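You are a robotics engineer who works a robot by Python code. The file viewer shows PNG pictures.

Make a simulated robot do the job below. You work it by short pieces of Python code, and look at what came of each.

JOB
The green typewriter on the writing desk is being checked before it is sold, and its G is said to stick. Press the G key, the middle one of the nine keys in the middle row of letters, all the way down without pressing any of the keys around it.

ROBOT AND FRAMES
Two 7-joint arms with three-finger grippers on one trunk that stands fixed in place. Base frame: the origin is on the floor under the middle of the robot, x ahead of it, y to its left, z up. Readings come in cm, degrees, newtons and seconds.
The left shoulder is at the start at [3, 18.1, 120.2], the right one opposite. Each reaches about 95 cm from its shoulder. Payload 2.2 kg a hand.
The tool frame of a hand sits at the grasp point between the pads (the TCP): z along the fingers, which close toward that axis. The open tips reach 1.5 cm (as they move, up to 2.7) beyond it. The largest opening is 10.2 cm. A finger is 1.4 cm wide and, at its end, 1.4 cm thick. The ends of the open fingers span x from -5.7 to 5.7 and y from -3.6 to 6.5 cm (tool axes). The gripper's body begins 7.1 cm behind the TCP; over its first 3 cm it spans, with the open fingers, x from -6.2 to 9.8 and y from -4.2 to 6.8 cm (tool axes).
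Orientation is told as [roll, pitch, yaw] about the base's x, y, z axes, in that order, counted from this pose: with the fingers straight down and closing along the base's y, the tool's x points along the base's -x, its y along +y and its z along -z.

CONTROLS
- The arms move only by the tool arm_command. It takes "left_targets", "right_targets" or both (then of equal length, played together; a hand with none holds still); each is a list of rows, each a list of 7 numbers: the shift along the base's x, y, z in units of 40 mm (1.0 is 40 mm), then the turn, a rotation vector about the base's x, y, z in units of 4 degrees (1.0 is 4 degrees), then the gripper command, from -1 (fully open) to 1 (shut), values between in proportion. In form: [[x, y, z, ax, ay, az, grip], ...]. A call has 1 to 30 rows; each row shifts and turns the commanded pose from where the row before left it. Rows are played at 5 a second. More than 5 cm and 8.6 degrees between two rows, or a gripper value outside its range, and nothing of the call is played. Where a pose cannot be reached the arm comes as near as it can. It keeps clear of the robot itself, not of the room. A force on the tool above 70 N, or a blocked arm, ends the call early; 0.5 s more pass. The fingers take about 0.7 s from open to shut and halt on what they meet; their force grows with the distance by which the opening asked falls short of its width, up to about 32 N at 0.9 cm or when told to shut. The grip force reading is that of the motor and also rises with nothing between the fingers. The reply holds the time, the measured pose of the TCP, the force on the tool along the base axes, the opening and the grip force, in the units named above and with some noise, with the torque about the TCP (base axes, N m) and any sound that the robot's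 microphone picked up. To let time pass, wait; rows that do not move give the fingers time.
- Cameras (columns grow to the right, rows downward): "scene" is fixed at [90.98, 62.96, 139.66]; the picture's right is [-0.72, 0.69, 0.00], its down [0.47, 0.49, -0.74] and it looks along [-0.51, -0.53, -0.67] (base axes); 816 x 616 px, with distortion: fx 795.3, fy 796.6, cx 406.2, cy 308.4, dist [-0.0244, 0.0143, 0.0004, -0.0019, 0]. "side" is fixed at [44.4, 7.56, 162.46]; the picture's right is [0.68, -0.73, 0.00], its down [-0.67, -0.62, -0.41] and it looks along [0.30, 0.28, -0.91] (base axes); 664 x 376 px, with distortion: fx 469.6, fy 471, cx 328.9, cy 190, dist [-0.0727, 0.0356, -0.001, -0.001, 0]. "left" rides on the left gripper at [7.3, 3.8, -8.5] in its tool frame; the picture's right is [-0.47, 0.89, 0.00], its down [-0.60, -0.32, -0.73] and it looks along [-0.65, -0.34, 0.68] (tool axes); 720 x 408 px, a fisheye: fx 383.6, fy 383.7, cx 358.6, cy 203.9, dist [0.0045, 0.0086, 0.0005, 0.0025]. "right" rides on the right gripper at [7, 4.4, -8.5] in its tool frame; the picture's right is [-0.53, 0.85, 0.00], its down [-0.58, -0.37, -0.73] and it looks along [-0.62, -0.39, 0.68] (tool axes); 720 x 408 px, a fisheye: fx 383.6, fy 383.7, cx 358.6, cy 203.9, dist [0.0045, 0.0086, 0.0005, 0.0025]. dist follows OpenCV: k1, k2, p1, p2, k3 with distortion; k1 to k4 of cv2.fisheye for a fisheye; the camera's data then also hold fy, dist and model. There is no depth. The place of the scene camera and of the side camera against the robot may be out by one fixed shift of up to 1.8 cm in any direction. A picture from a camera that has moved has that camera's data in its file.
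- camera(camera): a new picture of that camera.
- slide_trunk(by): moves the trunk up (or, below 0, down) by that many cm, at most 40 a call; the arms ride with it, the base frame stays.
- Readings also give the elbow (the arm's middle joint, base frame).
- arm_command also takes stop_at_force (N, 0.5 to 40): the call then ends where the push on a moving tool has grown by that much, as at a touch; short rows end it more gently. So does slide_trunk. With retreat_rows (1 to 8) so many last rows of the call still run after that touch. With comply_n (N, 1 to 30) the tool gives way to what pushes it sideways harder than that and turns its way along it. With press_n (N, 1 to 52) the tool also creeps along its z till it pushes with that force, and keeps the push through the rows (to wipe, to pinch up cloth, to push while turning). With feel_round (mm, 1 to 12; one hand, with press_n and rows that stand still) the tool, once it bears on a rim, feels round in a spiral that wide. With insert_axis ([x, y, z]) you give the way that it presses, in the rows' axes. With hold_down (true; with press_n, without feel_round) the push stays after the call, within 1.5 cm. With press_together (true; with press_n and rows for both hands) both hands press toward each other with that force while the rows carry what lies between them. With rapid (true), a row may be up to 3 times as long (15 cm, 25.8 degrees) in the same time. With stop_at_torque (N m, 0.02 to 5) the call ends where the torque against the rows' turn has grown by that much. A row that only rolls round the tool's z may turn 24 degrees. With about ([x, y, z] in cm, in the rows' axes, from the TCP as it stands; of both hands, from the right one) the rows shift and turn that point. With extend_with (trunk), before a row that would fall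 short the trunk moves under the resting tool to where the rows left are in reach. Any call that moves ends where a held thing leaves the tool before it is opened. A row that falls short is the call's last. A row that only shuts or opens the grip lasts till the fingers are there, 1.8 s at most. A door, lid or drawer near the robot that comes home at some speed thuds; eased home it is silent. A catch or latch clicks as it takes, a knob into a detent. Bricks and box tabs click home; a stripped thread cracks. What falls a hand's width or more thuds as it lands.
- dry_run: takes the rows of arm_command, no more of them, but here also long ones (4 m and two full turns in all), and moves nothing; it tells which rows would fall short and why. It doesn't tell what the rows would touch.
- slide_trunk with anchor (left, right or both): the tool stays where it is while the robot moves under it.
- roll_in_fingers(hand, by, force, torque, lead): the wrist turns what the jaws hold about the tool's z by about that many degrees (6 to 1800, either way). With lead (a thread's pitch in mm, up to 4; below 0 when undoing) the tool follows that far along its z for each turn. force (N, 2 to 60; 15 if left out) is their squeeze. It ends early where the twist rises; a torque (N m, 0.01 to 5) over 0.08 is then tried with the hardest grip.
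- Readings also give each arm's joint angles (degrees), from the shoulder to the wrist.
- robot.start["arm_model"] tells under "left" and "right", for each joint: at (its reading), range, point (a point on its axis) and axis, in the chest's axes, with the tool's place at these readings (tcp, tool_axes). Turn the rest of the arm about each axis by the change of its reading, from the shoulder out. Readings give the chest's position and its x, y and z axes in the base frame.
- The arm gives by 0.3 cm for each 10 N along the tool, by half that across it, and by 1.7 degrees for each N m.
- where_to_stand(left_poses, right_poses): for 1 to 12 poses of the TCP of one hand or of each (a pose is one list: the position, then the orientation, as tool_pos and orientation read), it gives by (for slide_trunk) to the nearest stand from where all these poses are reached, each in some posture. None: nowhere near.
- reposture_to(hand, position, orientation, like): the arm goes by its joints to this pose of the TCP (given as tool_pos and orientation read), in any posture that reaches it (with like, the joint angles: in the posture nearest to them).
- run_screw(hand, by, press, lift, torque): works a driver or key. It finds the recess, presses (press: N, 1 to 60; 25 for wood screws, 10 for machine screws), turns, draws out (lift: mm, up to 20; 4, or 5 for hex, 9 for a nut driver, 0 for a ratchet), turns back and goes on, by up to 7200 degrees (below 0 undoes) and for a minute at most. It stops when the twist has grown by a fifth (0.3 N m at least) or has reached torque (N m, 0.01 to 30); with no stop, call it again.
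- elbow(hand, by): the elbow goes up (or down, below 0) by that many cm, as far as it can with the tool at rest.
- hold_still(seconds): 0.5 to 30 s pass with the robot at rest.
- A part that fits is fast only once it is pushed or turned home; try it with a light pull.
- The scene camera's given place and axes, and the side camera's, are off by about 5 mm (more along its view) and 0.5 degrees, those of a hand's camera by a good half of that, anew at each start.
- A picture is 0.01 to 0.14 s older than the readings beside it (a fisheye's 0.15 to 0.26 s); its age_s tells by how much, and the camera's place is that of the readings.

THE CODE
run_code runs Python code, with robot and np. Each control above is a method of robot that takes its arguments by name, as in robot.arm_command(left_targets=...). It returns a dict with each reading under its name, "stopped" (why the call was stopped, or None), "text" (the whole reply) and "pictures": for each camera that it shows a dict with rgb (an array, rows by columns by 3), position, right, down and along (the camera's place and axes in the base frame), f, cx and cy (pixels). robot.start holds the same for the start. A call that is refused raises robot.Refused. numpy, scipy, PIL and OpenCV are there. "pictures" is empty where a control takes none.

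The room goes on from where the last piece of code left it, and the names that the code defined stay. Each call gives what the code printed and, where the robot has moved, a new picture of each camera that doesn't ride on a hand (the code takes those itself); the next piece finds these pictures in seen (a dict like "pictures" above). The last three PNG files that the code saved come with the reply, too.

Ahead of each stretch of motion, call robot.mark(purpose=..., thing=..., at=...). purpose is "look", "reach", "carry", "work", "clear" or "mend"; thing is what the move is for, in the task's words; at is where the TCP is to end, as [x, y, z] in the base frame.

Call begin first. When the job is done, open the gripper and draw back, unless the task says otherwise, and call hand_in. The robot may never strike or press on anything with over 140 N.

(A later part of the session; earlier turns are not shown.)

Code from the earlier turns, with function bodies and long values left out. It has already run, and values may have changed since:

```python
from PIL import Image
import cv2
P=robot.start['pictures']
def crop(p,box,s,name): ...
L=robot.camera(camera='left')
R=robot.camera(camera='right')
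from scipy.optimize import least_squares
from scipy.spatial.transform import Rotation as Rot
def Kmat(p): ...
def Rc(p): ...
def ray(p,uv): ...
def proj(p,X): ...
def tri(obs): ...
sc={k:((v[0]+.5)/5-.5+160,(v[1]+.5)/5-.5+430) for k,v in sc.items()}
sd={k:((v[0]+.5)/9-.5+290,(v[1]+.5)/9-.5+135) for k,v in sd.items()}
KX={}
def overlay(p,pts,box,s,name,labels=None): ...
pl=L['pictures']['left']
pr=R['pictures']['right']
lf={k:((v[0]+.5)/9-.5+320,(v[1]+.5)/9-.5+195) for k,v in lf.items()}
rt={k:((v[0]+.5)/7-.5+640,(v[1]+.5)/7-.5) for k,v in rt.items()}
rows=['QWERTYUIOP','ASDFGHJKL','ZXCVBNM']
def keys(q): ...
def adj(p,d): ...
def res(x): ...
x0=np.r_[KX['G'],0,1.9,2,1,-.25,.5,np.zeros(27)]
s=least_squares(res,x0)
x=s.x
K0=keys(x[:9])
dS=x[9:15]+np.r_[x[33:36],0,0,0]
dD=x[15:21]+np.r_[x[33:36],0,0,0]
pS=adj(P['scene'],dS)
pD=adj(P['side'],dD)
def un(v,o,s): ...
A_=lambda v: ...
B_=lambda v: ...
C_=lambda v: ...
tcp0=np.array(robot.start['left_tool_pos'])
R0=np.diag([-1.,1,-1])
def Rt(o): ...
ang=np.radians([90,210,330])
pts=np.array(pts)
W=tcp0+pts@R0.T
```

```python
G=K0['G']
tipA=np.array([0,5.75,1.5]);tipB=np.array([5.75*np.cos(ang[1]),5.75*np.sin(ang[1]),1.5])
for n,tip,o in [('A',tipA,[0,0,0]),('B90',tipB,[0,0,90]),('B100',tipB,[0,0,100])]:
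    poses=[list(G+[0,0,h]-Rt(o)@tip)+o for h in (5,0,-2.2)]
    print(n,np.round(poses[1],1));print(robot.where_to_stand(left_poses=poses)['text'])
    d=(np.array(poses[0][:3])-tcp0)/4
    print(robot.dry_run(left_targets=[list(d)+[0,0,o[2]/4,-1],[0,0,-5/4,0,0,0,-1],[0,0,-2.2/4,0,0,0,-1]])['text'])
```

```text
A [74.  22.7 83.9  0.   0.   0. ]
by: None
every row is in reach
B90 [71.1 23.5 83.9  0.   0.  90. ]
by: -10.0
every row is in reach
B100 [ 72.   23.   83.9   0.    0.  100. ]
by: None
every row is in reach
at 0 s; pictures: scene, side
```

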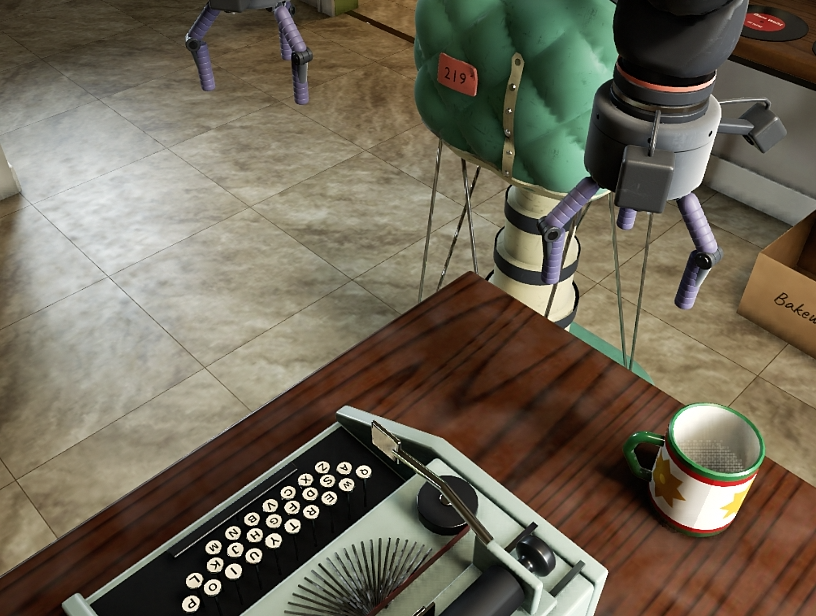

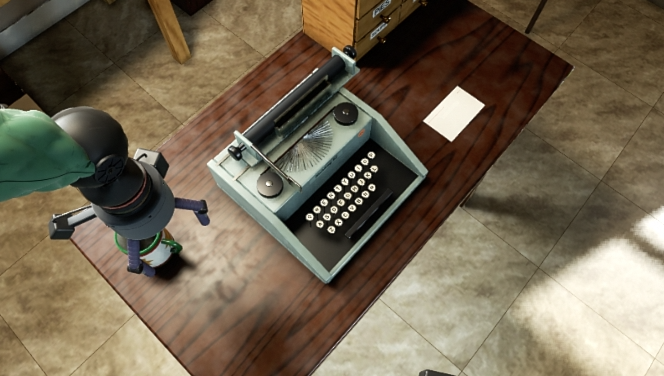

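```python
o=[0,0,80]
poses=[list(G+[0,0,h]-Rt(o)@tipB)+o for h in (4,0,-2.2)]
print(np.round(poses,1),robot.where_to_stand(left_poses=poses)['text'])
goal=np.array(poses[0][:3])
# gripper as spheres (tool frame)
S=[]
for a in ang:
    u=np.array([np.cos(a),np.sin(a),0])
    for z in np.linspace(.8,-3,6):S.append((*(5.75*u+[0,0,z]),.75))
    S.append((*(6.7*u+[0,0,-3]),1.1))
    for t in np.linspace(0,1,5):S.append((*((6.7-3.5*t)*u+[0,0,-3-4*t]),.85))
for z in(-9,-12,-16,-20):S.append((0,0,z,5.2))
S+=[(8.6,4.3,-9.5,2.4),(-4.3,2.5,-8.5,2.2),(-4.3,2.5,-10.7,2.2)]
S=np.array(S)
boxes={'lever':((66,32.3,89.5),(67.5,46,92.5)),'body':((59.5,34.3,75),(90,54,87.5)),'cheek1':((59.5,20.5,75),(61.8,27,82.3)),'cheek2':((59.5,27,75),(61.8,35,86)),'space':((68.4,22.8,78),(81.5,24.4,80.3)),'deck':((59.5,20.5,75),(90,35,78.6)),'carriage':((62,44,85),(90,52,92))}
def clear(p,Rm):
    C=p+S[:,:3]@Rm.T
    return {k:float((np.linalg.norm(np.maximum(0,np.maximum(np.array(a)-C,C-np.array(b))),axis=1)-S[:,3]).min()) for k,(a,b) in boxes.items()}
N=17
u=np.linspace(0,1,N+1);sm=3*u**2-2*u**3
c1=tcp0+[7,-11,-1];c2=goal+[-3,-1,9]
path=np.array([(1-t)**3*tcp0+3*(1-t)**2*t*c1+3*(1-t)*t*t*c2+t**3*goal for t in sm]);yaw=80*sm
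cl=[clear(p,Rt([0,0,y])) for p,y in zip(path,yaw)]
print({k:round(min(c[k] for c in cl),1) for k in boxes})
print('pressed',{k:round(v,1) for k,v in clear(np.array(poses[2][:3]),Rt(o)).items()})
rows1=[list((path[i+1]-path[i])/4)+[0,0,(yaw[i+1]-yaw[i])/4,-1] for i in range(N)]
print(np.linalg.norm(np.diff(path,axis=0),axis=1).max(),np.diff(yaw).max())
print(robot.dry_run(left_targets=rows1+[[0,0,-1,0,0,0,-1],[0,0,-.6,0,0,0,-1]])['text'])
```

```text
[[70.3 24.  87.9  0.   0.  80. ]
 [70.3 24.  83.9  0.   0.  80. ]
 [70.3 24.  81.7  0.   0.  80. ]] by: -10.0
{'lever': 3.2, 'body': 5.1, 'cheek1': 4.8, 'cheek2': 2.9, 'space': 7.0, 'deck': 7.8, 'carriage': 13.7}
pressed {'lever': 1.6, 'body': 4.0, 'cheek1': 2.0, 'cheek2': 1.5, 'space': 3.1, 'deck': 1.6, 'carriage': 13.1}
3.120700706937759 7.050681864441273
every row is in reach
at 0 s; pictures: scene, side
```

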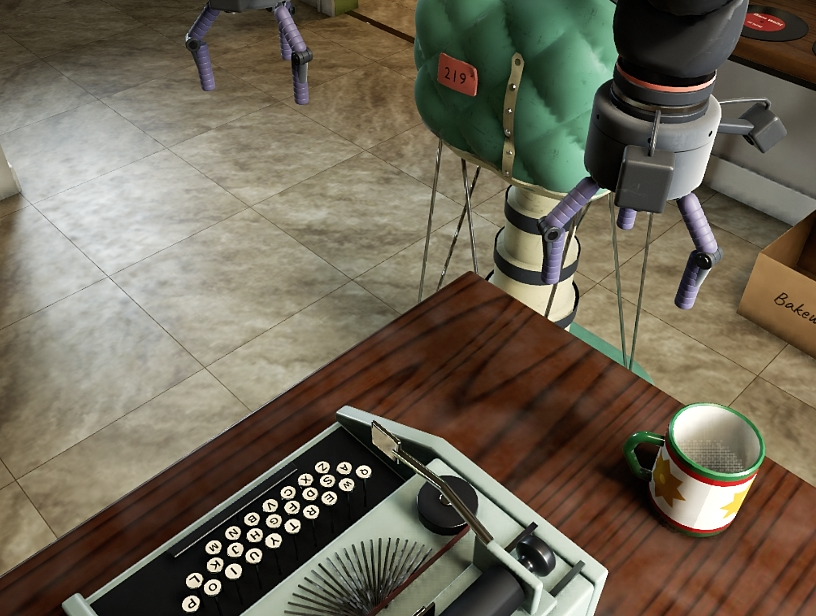

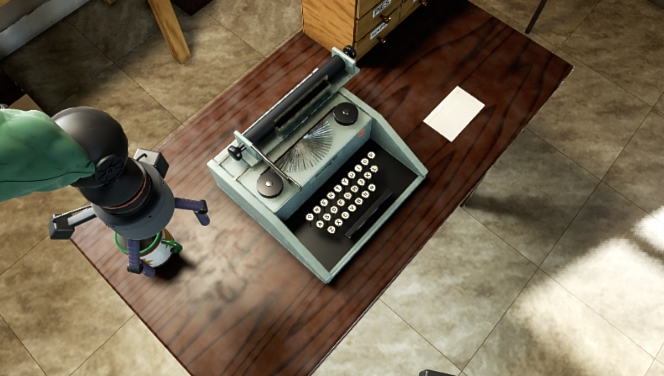

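```python
o=[0,0,87]
goal=G+[0,0,3.5]-Rt(o)@tipB
N=18
u=np.linspace(0,1,N+1);sm=3*u**2-2*u**3
c1=tcp0+[7,-11,-1];c2=goal+[-3,-1,9]
path=np.array([(1-t)**3*tcp0+3*(1-t)**2*t*c1+3*(1-t)*t*t*c2+t**3*goal for t in sm]);yaw=o[2]*sm
cl=[clear(p,Rt([0,0,y])) for p,y in zip(path,yaw)]
mn={k:round(min(c[k] for c in cl),1) for k in boxes};print(mn)
print('pressed',{k:round(v,1) for k,v in clear(goal-[0,0,5.7],Rt(o)).items()})
rows1=[list((path[i+1]-path[i])/4)+[0,0,(yaw[i+1]-yaw[i])/4,-1] for i in range(N)]
t=robot.dry_run(left_targets=rows1+[[0,0,-1,0,0,0,-1],[0,0,-.6,0,0,0,-1]])['text'];print(t)
if 'every row is in reach' in t and min(mn.values())>2.5:
    robot.mark(purpose='reach',thing='G key',at=list(map(float,goal)))
    r=robot.arm_command(left_targets=rows1);print(goal,r['text'])
    p1=robot.camera(camera='left')['pictures']['left']
    crop(p1,(0,0,720,408),2,'a.png')
    overlay(p1,list(K0.values()),(160,40,560,300),4,'b.png',list(K0))
```

```text
{'lever': 3.4, 'body': 4.7, 'cheek1': 4.7, 'cheek2': 3.7, 'space': 6.3, 'deck': 7.3, 'carriage': 13.7}
pressed {'lever': 2.2, 'body': 4.0, 'cheek1': 2.3, 'cheek2': 2.8, 'space': 2.6, 'deck': 1.6, 'carriage': 13.7}
every row is in reach
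[70.87642935 23.61047958 87.40231068] time_s: 4.8
left_tool_pos: [70.77, 23.39, 87.52]
left_orientation: [0.0, 0.3, 86.9]
left_wrist_force: [-0.5, 1.6, 0.4]
left_wrist_torque: [-0.01, 0.0, -0.01]
left_grip_width: 9.99
left_gripper_force: 0.0
left_joint angles: [7.0, 68.7, 5.8, 47.4, -23.4, 57.6, 92.4]
left_elbow: [39.15, 25.49, 126.27]
right_tool_pos: [49.49, -2.24, 102.85]
right_orientation: [-0.1, 0.1, 0.0]
right_wrist_force: [0.4, 0.4, -0.4]
right_wrist_torque: [-0.01, 0.03, 0.02]
right_grip_width: 9.93
right_gripper_force: 0.1
right_joint angles: [-20.3, 33.9, 10.5, 100.9, -27.1, 45.2, 41.3]
right_elbow: [27.84, -18.75, 147.88]
left joints allow a turn about the tool's z of: [260.0, -80.0]
trunk travel left (down, up): [-28.6, 25.4]
chest position: [0.45, 0.02, 120.0]
chest axes: [[1.0, 0.0, -0.004], [0.0, 1.0, -0.0006], [0.004, 0.0006, 1.0]]
at 5 s; pictures: scene, side, a.png, b.png
```

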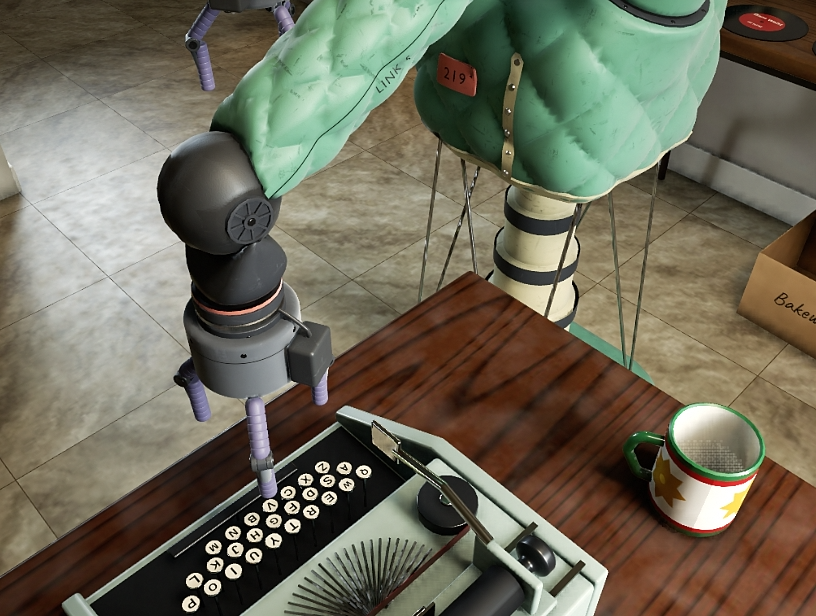

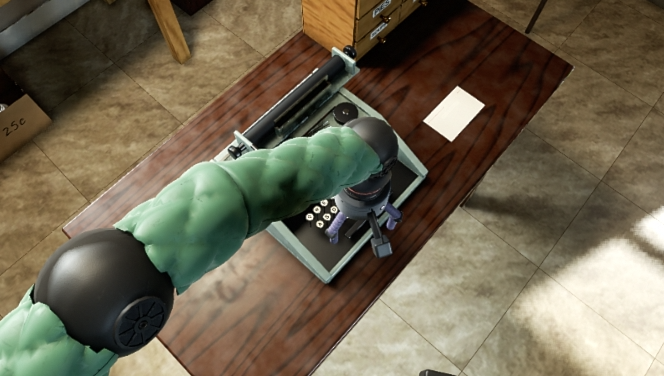

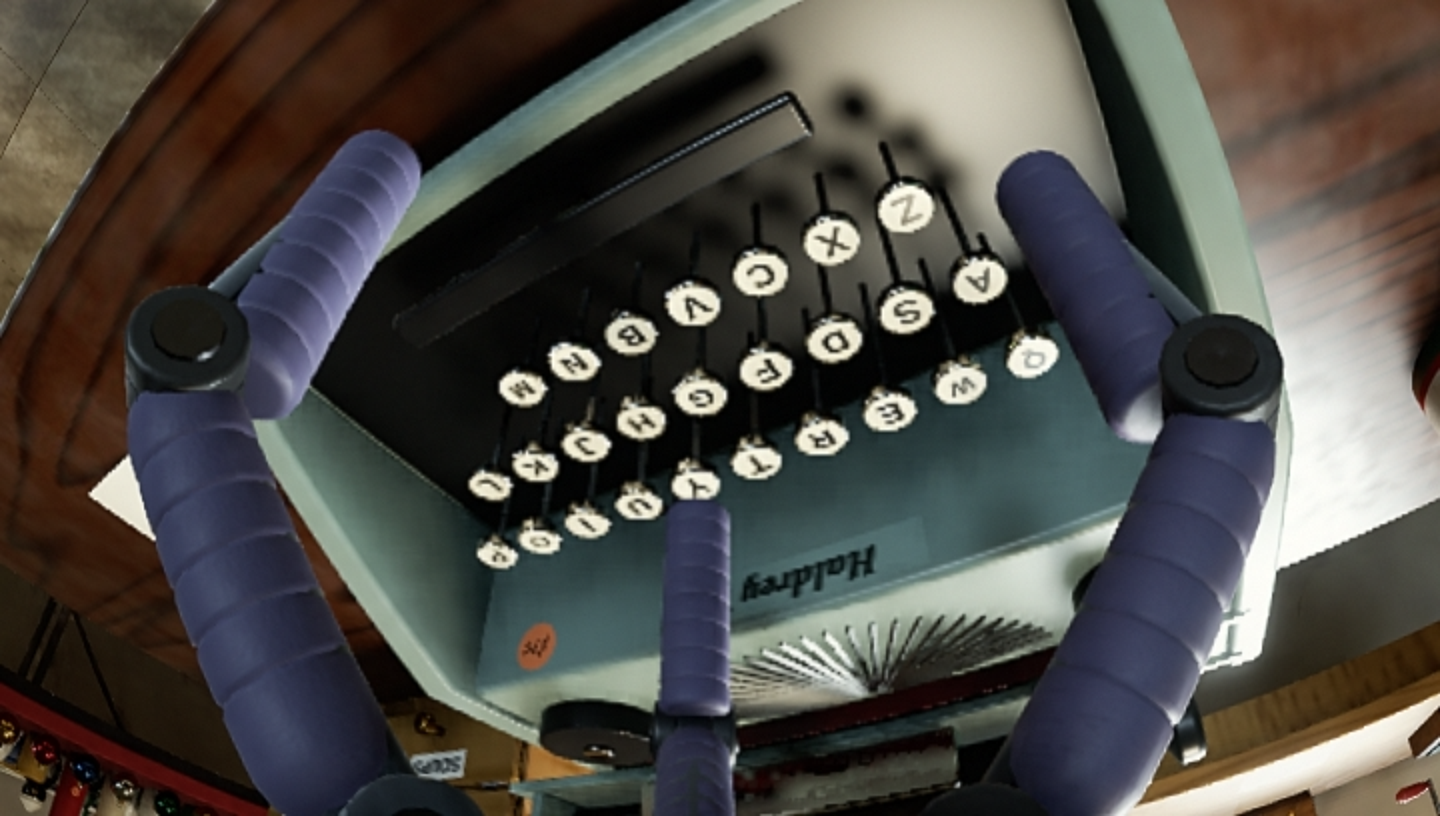

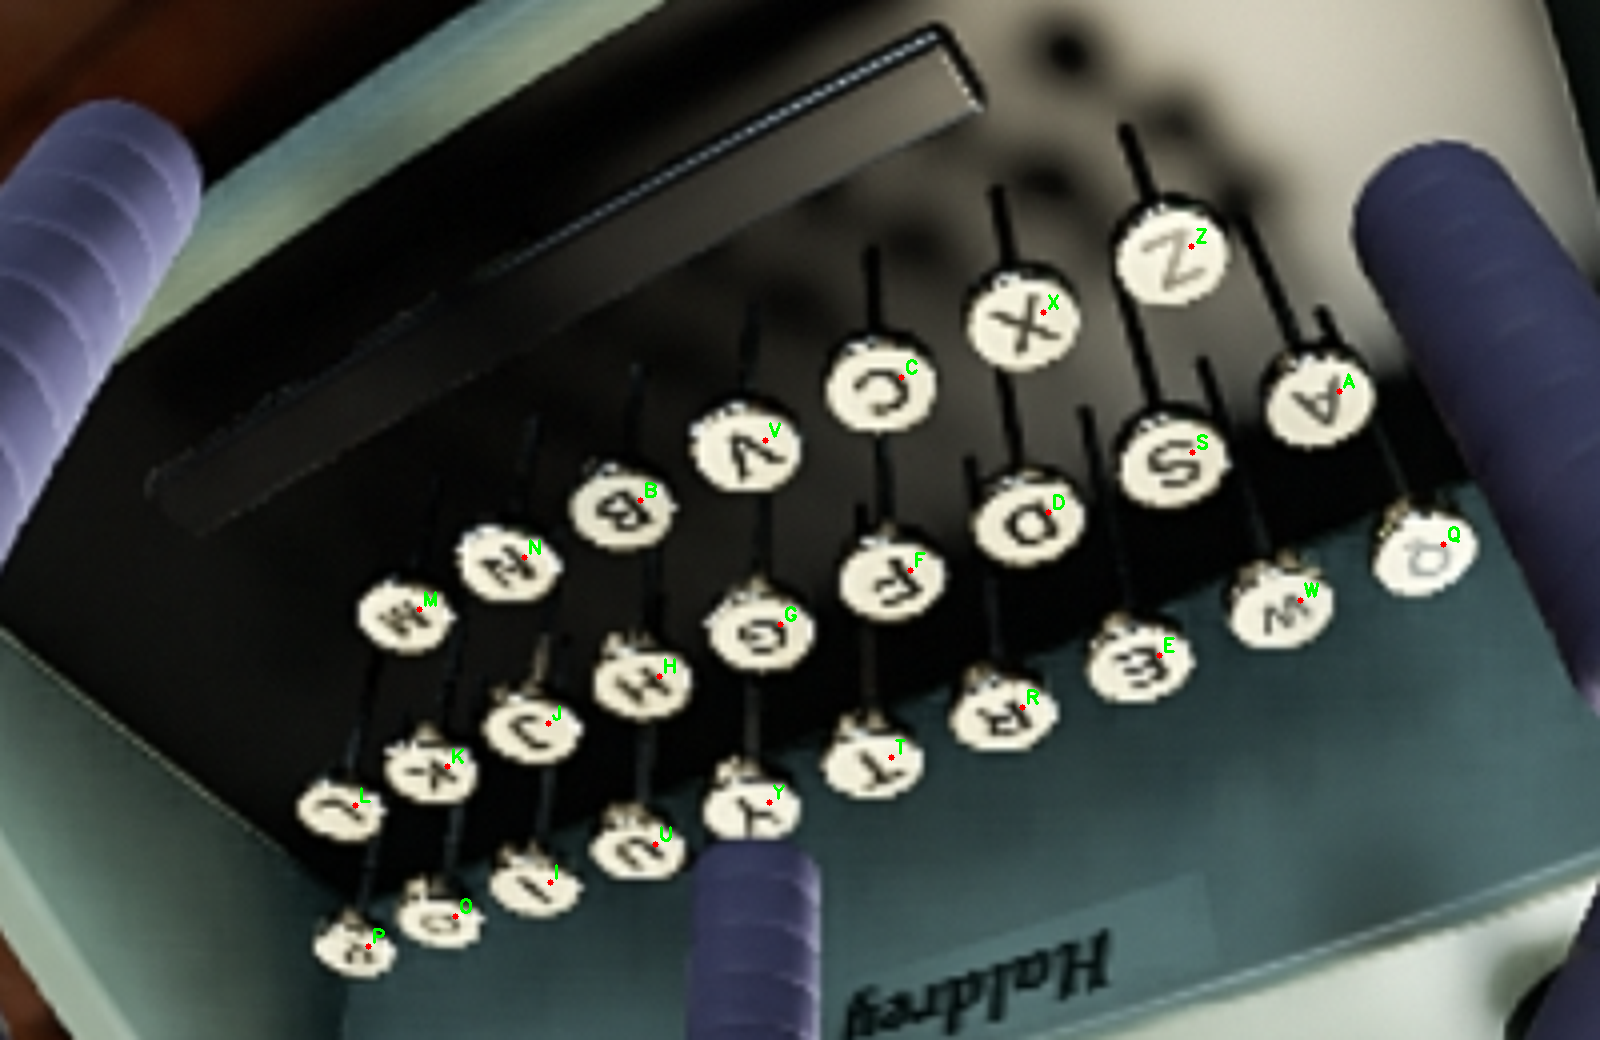

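```python
h1=dict(Z=(1172,256),X=(1024,322),C=(881,388),V=(746,450),B=(621,510),N=(507,566),M=(404,618),A=(1320,402),S=(1173,462),D=(1029,522),F=(892,580),G=(763,634),H=(642,685),J=(533,731),K=(432,774),L=(340,813),Q=(1425,555),W=(1281,610),E=(1140,665),R=(1004,716),T=(873,766),Y=(752,811),U=(638,851),I=(535,889),O=(440,922),P=(355,953))
h1={k:un(v,(160,40),4) for k,v in h1.items()}
def avg(cam,n=6):
    rs=[robot.camera(camera=cam) for _ in range(n)];ps=[q['pictures'][cam] for q in rs]
    p=dict(ps[0]);p['rgb']=np.mean([q['rgb'] for q in ps],0).round().astype(np.uint8)
    for a in('position','right','down','along'):p[a]=np.mean([q[a] for q in ps],0)
    return p
p1=avg('left');s1=avg('scene')
def pnp(p,o,sp=.5,sa=.7):
    f=lambda d:np.r_[((proj(adj(p,d),[K0[k] for k in o])-np.array(list(o.values())))/.3).ravel(),d[:3]/sp,d[3:]/sa]
    s=least_squares(f,np.zeros(6));print('pnp',s.x.round(2),np.std(s.fun[:-6])*.3);return adj(p,s.x),s.x
q1,d1=pnp(p1,h1)
tcp=np.array(r['left_tool_pos']);R1=Rt(r['left_orientation'])
# G in the robot's frame as the hand camera gives it
Rm=Rot.from_rotvec(np.radians(d1[3:])).as_matrix()
print('G by hand cam',p1['position']+Rm.T@(G-q1['position']),'tip',tcp+R1@tipB)
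def crop2(p,box,s,name,g=.7):
    a=(255*(p['rgb']/255.)**g).astype(np.uint8);im=Image.fromarray(a).crop(box);im.resize((im.width*s,im.height*s),Image.BICUBIC).save(name)
crop2(p1,(300,170,400,370),6,'a.png');crop2(s1,(235,440,315,550),10,'b.png');crop2(p1,(90,50,610,240),3,'c.png')
```

```text
pnp [-0.24 -0.   -0.09  0.1   0.01  0.05] 0.12124167870926897
G by hand cam [74.26263295 28.40409443 82.47199378] tip [73.90965785 28.19897201 85.99394731]
at 5 s; pictures: a.png, b.png, c.png
```

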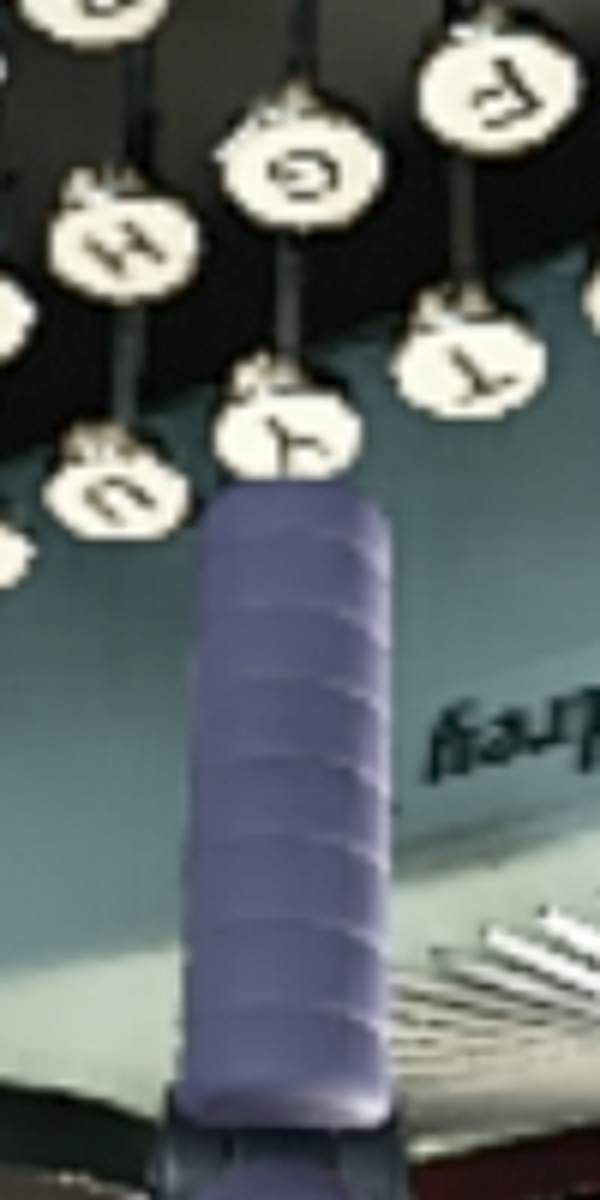

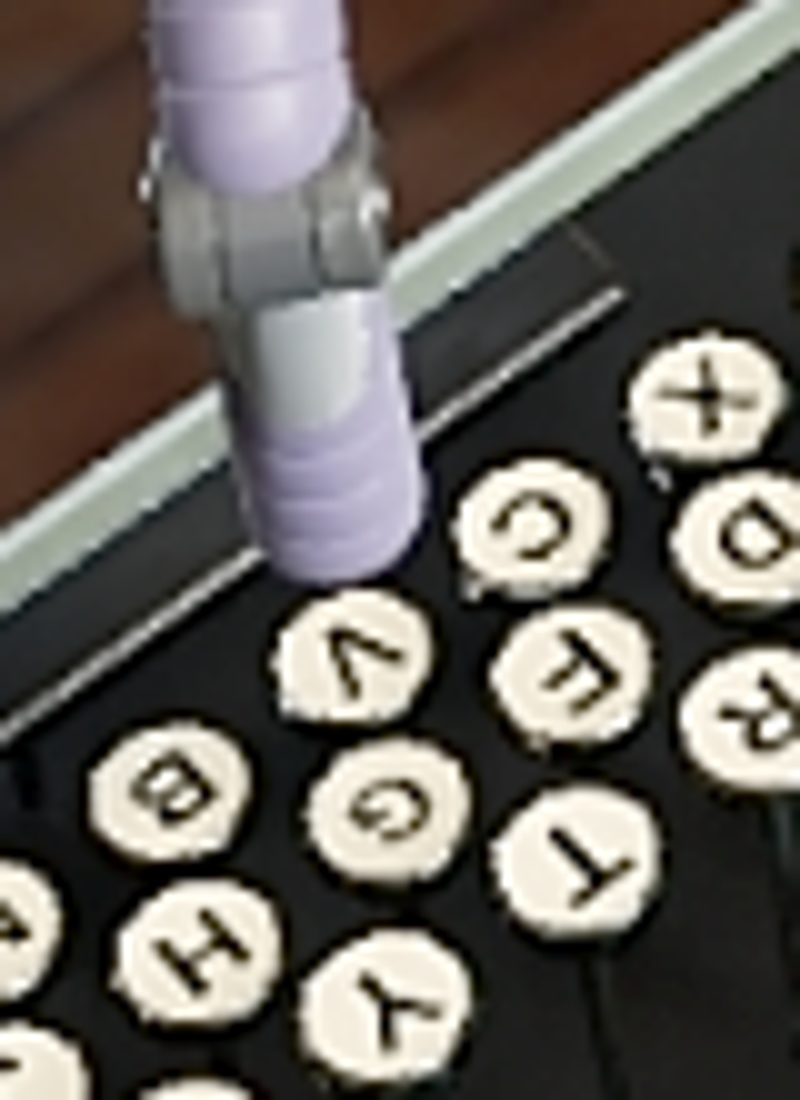

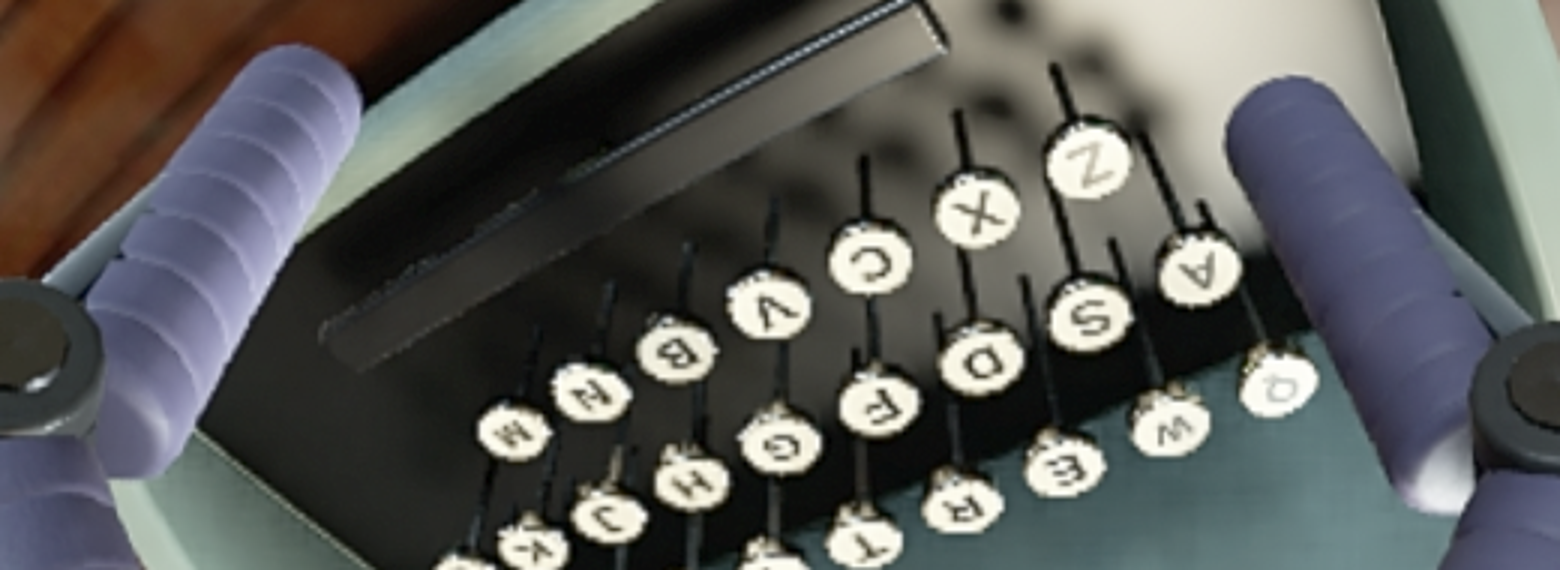

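```python
qS,_=pnp(pS,sc)
sil=[(q1,1,[un(v,(300,170),6) for v in [(290,479),(225,488),(203,520),(360,490),(388,525),(194,650),(391,650),(187,850),(391,850),(180,1050),(392,1050)]]),
(q1,2,[un(v,(90,50),3) for v in [(298,44),(262,55),(340,62),(362,100),(355,135),(220,108),(180,165),(310,212),(260,298),(210,390)]]),
(q1,0,[un(v,(90,50),3) for v in [(1295,75),(1255,90),(1227,135),(1237,175),(1335,92),(1370,142),(1405,195),(1280,255),(1330,350),(1380,448)]]),
(qS,1,[un(v,(235,440),10) for v in [(335,584),(285,576),(255,535),(395,562),(423,505),(414,420),(235,450),(400,345)]])]
def sdf(Xt,i,ring,rad,rr):
    c=ring*np.array([np.cos(ang[i]),np.sin(ang[i])])
    a=np.linalg.norm(Xt[...,:2]-c,axis=-1)-(rad-rr);b=Xt[...,2]-(1.5-rr)
    return np.minimum(np.maximum(a,b),0)+np.hypot(np.maximum(a,0),np.maximum(b,0))-rr
def fit(sil,tcp,R1):
    def f(x):
        T=tcp+x[:3];Rm=Rot.from_rotvec(np.radians(x[3:6])).as_matrix()@R1;out=[]
        for p,i,uv in sil:
            d=ray(p,uv);c=tcp+R1@np.array([5.75*np.cos(ang[i]),5.75*np.sin(ang[i]),0])
            t=np.linalg.norm(c-p['position'])+np.linspace(-5,5,1001)
            Xw=p['position']+d[:,None,:]*t[None,:,None]
            out+=list(sdf((Xw-T)@Rm,i,*x[6:9]).min(1)/.02)
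        return np.r_[out,x[:3]/.5,x[3:6]/.4,(x[6]-5.75)/.08,(x[7]-.7)/.05,(x[8]-.4)/.2]
    s=least_squares(f,np.r_[np.zeros(6),5.75,.7,.4],diff_step=None);x=s.x
    T=tcp+x[:3];Rm=Rot.from_rotvec(np.radians(x[3:6])).as_matrix()@R1
    tips=[T+Rm@np.array([x[6]*np.cos(a),x[6]*np.sin(a),1.5]) for a in ang]
    print(x.round(2),np.std(s.fun[:-9])*.02);print(np.round(tips,2),'G - tip',(G-tips[1]).round(2));return tips
tips=fit(sil,tcp,R1)
# deck height from the foot of Z's stem, key size
d=ray(q1,un((1125,124),(160,40),4))[0];t=np.dot((K0['Z']-q1['position'])[:2],d[:2])/np.dot(d[:2],d[:2]);print('deck',q1['position']+t*d)
for uv in [(938,28),(984,105),(1116,256),(1228,256)]:
    d=ray(q1,un(uv,(160,40),4))[0];z=80.3 if uv[0]<1000 else 81.4;print((q1['position']+d*(z-q1['position'][2])/d[2]).round(2))
```

```text
pnp [-0.01 -0.03  0.02  0.03 -0.01  0.01] 0.1109389943928223
[-0.05  0.02  0.22  0.38  0.06  0.15  5.82  0.67  0.08] 0.034440596338965415
[[64.91 23.71 86.25]
 [73.88 28.29 86.24]
 [73.37 18.23 86.23]] G - tip [ 0.12  0.14 -3.84]
deck [67.26991694 26.41140426 78.09668535]
[68.48 23.08 80.3 ]
[68.48 24.19 80.3 ]
[67.87 26.1  81.4 ]
[66.7  26.72 81.4 ]
at 5 s; pictures: none, as the robot has not moved
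```

```python
def line(d,n,grip=-1):
    u=np.linspace(0,1,n+1);w=np.diff(3*u**2-2*u**3)
    return [list(np.array(d)*k/4)+[0,0,0,grip] for k in w]
dv=np.array([.14,.13,-3.0])
robot.mark(purpose='reach',thing='G key',at=list(map(float,tcp+dv)))
r2=robot.arm_command(left_targets=line(dv,5));print(r2['text'])
p2=avg('left');s2=avg('scene')
tcp2=np.array(r2['left_tool_pos']);R2=Rt(r2['left_orientation'])
tip2=tips[1]+(tcp2+R2@tipB)-(tcp+R1@tipB);print('G-tip',G-tip2)
crop2(s2,(235,455,315,565),10,'b.png')
overlay(adj(p2,d1),list(K0.values()),(200,90,570,340),4,'a.png',list(K0))
```

```text
time_s: 6.2
left_tool_pos: [70.73, 23.59, 84.67]
left_orientation: [0.1, 0.3, 86.9]
left_wrist_force: [0.2, -0.1, -0.7]
left_wrist_torque: [0.0, 0.05, 0.01]
left_grip_width: 9.99
left_gripper_force: 0.0
left_joint angles: [7.9, 72.4, 5.7, 44.6, -23.6, 56.7, 91.9]
left_elbow: [39.65, 25.01, 123.67]
right_tool_pos: [49.49, -2.24, 102.85]
right_orientation: [-0.1, 0.1, 0.0]
right_wrist_force: [-0.4, 0.4, 0.3]
right_wrist_torque: [0.0, 0.01, 0.0]
right_grip_width: 9.93
right_gripper_force: 0.1
right_joint angles: [-20.3, 33.9, 10.5, 100.9, -27.1, 45.2, 41.3]
right_elbow: [27.84, -18.75, 147.88]
left joints allow a turn about the tool's z of: [260.0, -80.0]
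trunk travel left (down, up): [-28.6, 25.4]
chest position: [0.46, 0.03, 120.0]
chest axes: [[1.0, 0.0, -0.0041], [0.0, 1.0, -0.0007], [0.0041, 0.0007, 1.0]]
G-tip [ 0.16692517 -0.056294   -0.98713892]
at 6 s; pictures: scene, side, b.png, a.png
```

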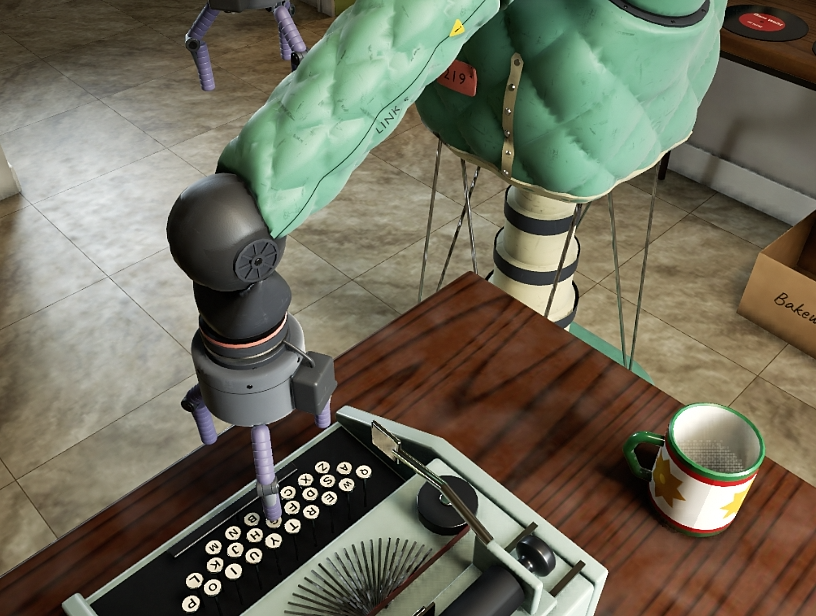

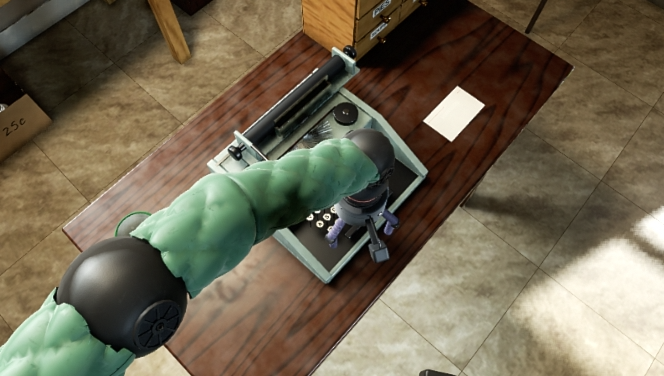

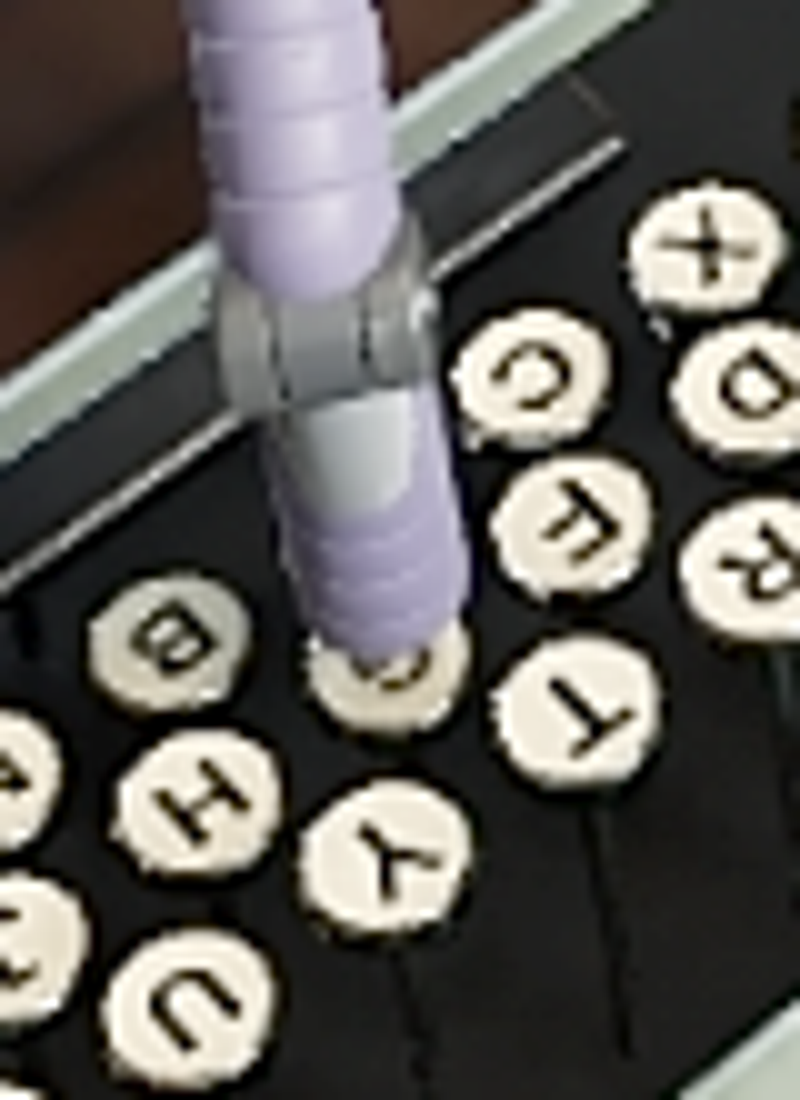

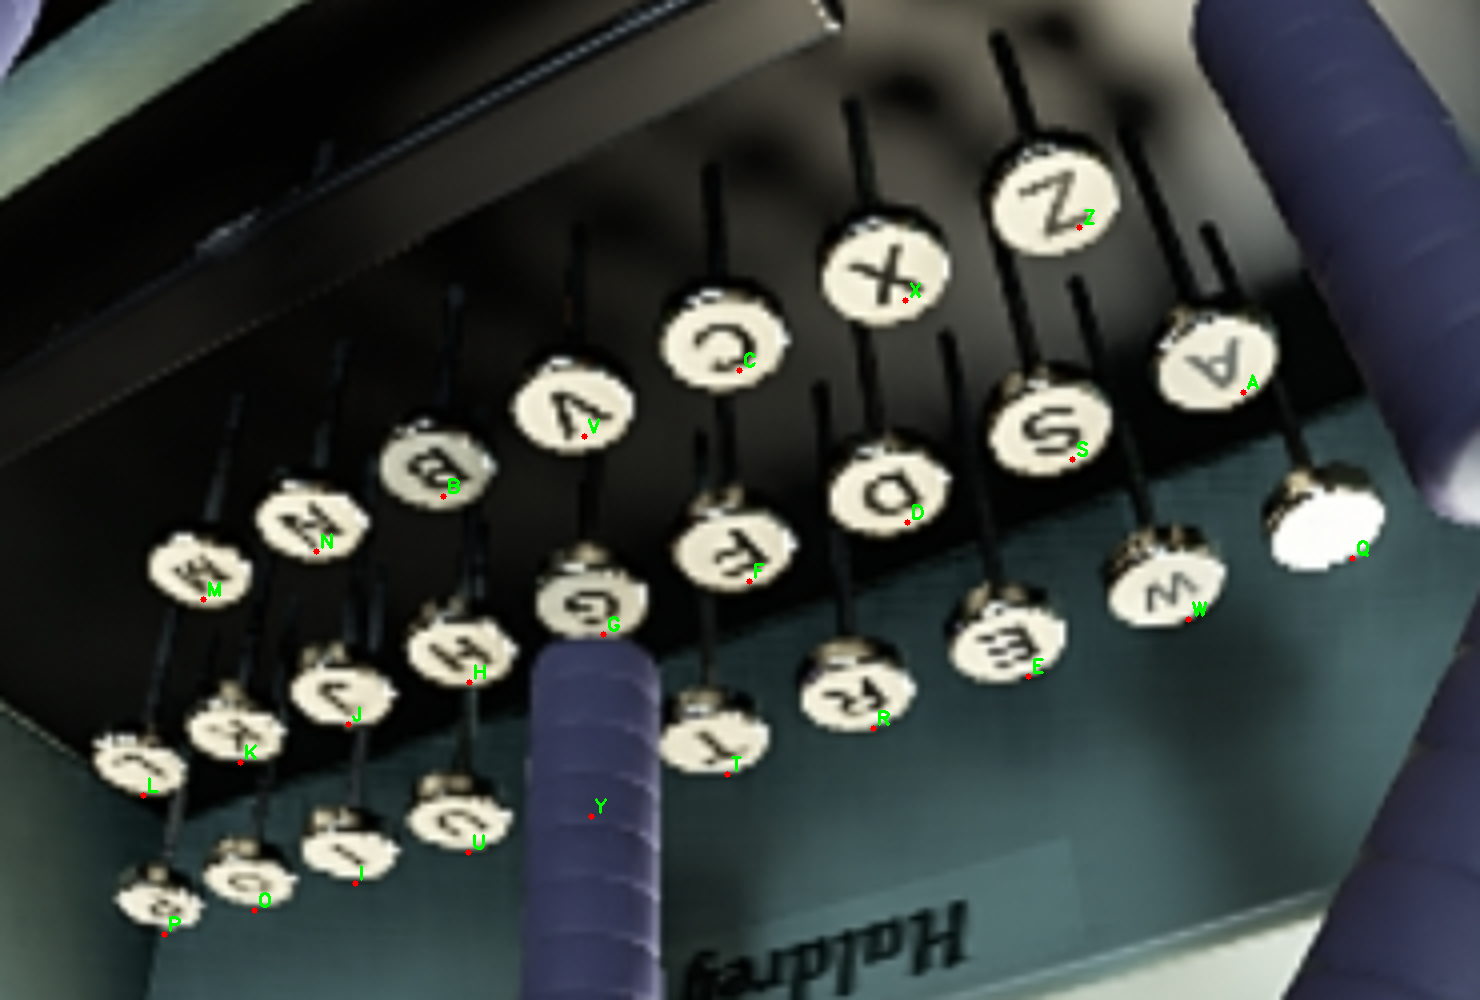

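```python
print(p2['age_s'],p2['position'],p1['position'])
r2=robot.hold_still(seconds=.5);print(r2['text'][:330])
p2=avg('left');s2=avg('scene');print(p2['position'])
tcp2=np.array(r2['left_tool_pos']);R2=Rt(r2['left_orientation'])
crop2(s2,(235,455,315,565),10,'b.png')
overlay(adj(p2,d1),list(K0.values()),(200,90,570,340),4,'a.png',list(K0))
```

```text
0.212 [66.63 16.46 93.08] [66.53 16.41 96.29]
time_s: 6.7
left_tool_pos: [70.74, 23.6, 84.66]
left_orientation: [0.0, 0.3, 86.9]
left_wrist_force: [-0.3, -0.5, 0.0]
left_mean force: [-0.15, 0.09, 0.13]
left_wrist_torque: [-0.01, 0.01, -0.01]
left_grip_width: 9.99
left_gripper_force: 0.1
left_joint angles: [7.9, 72.4, 5.7, 44.6, -23.6, 56.6, 91.9]
left_elbow: [39.65, 25.01, 
[66.64 16.46 93.06]
at 7 s; pictures: scene, side, b.png, a.png
```

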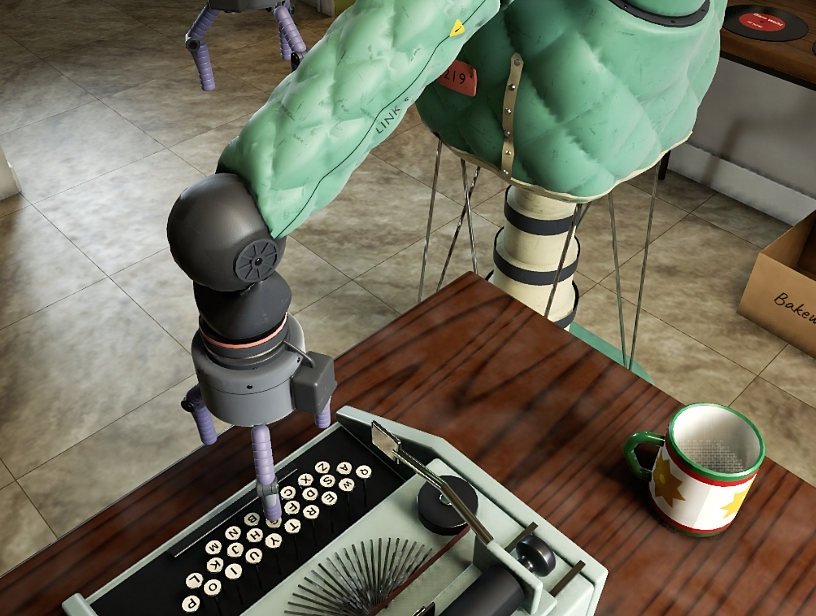

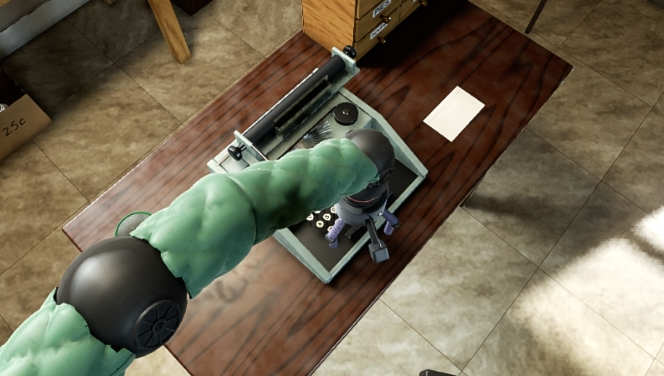

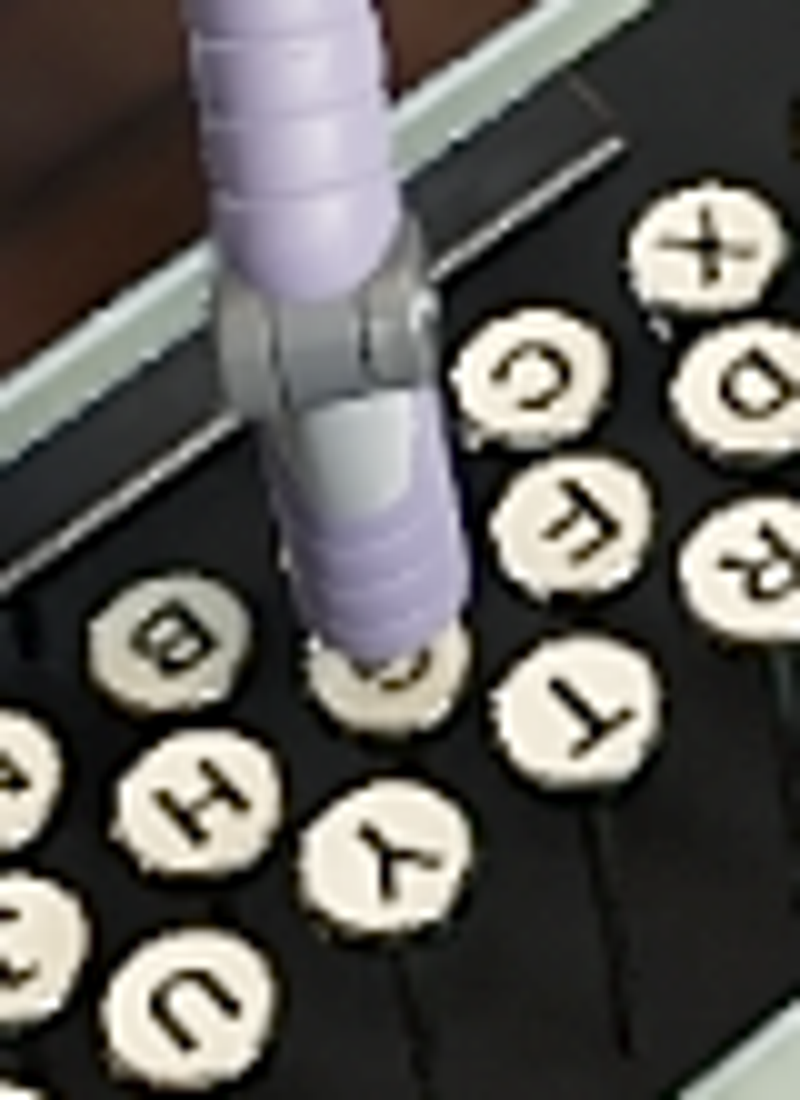

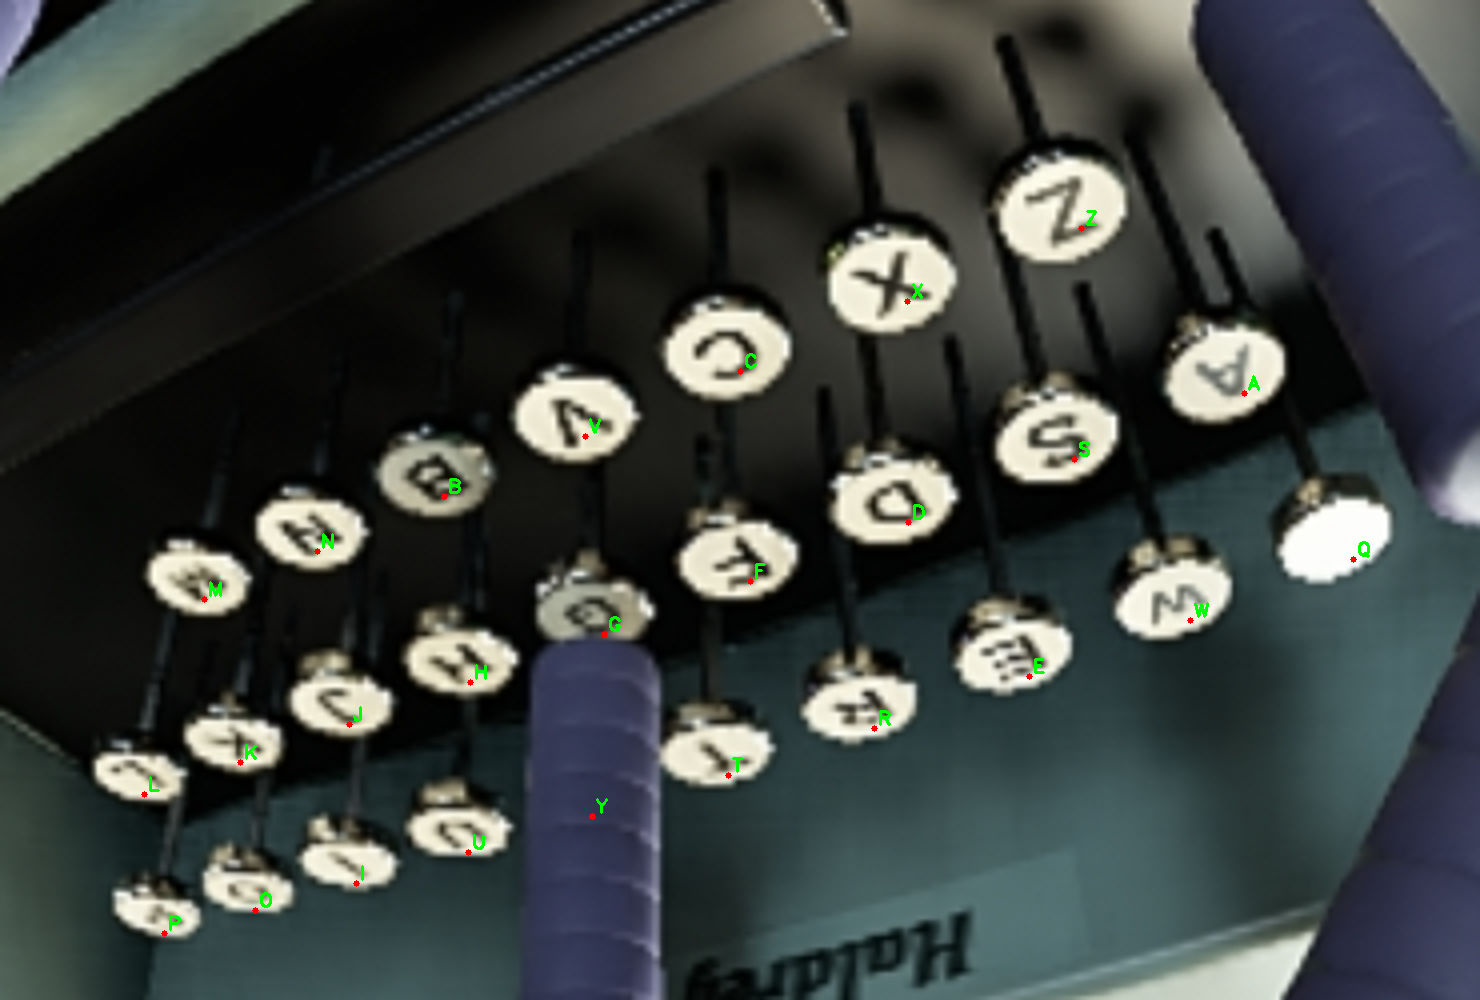

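```python
h2=dict(Z=(1061,210),X=(892,282),C=(728,352),V=(575,417),B=(435,477),N=(311,533),M=(198,582),A=(1225,374),S=(1056,439),D=(894,502),F=(738,561),H=(460,663),J=(341,706),K=(234,743),L=(138,776),Q=(1335,541),W=(1173,600),E=(1014,656),R=(860,708),T=(716,754),U=(458,830),I=(348,863),O=(247,889),P=(156,913))
h2={k:un(v,(200,90),4) for k,v in h2.items()}
q2,d2=pnp(p2,h2)
sil2=[(q2,i,uv) for p,i,uv in sil[:3]]+[(qS,1,[un(v,(235,455),10) for v in [(380,662),(335,652),(305,620),(440,635),(469,575),(462,500),(280,520),(448,420)]])]
tips2=fit(sil2,tcp2,R2)
Rm=Rot.from_rotvec(np.radians(d2[3:])).as_matrix()
print('G by hand cam',p2['position']+Rm.T@(G-q2['position']),'tip',tcp2+R2@tipB)
ring=[G+[.68*np.cos(t),.68*np.sin(t),h] for h in (0,1.0,2.5) for t in np.linspace(0,6.283,24,endpoint=False)]
qS2=dict(qS);qS2['rgb']=s2['rgb']
overlay(qS2,ring,(245,475,305,550),12,'b.png');overlay(q2,ring,(300,210,400,330),8,'a.png')
```

```text
pnp [-0.32  0.02  0.19  0.19  0.    0.22] 0.21822286879800248
[-0.01 -0.09  0.05  0.3  -0.04  0.16  5.84  0.67  0.13] 0.03235117407908206
[[64.9  23.81 83.21]
 [73.91 28.41 83.21]
 [73.39 18.31 83.21]] G - tip [ 0.1   0.02 -0.81]
G by hand cam [74.37883666 28.35008054 82.17399515] tip [73.87965785 28.40897201 83.13394731]
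at 7 s; pictures: b.png, a.png
```

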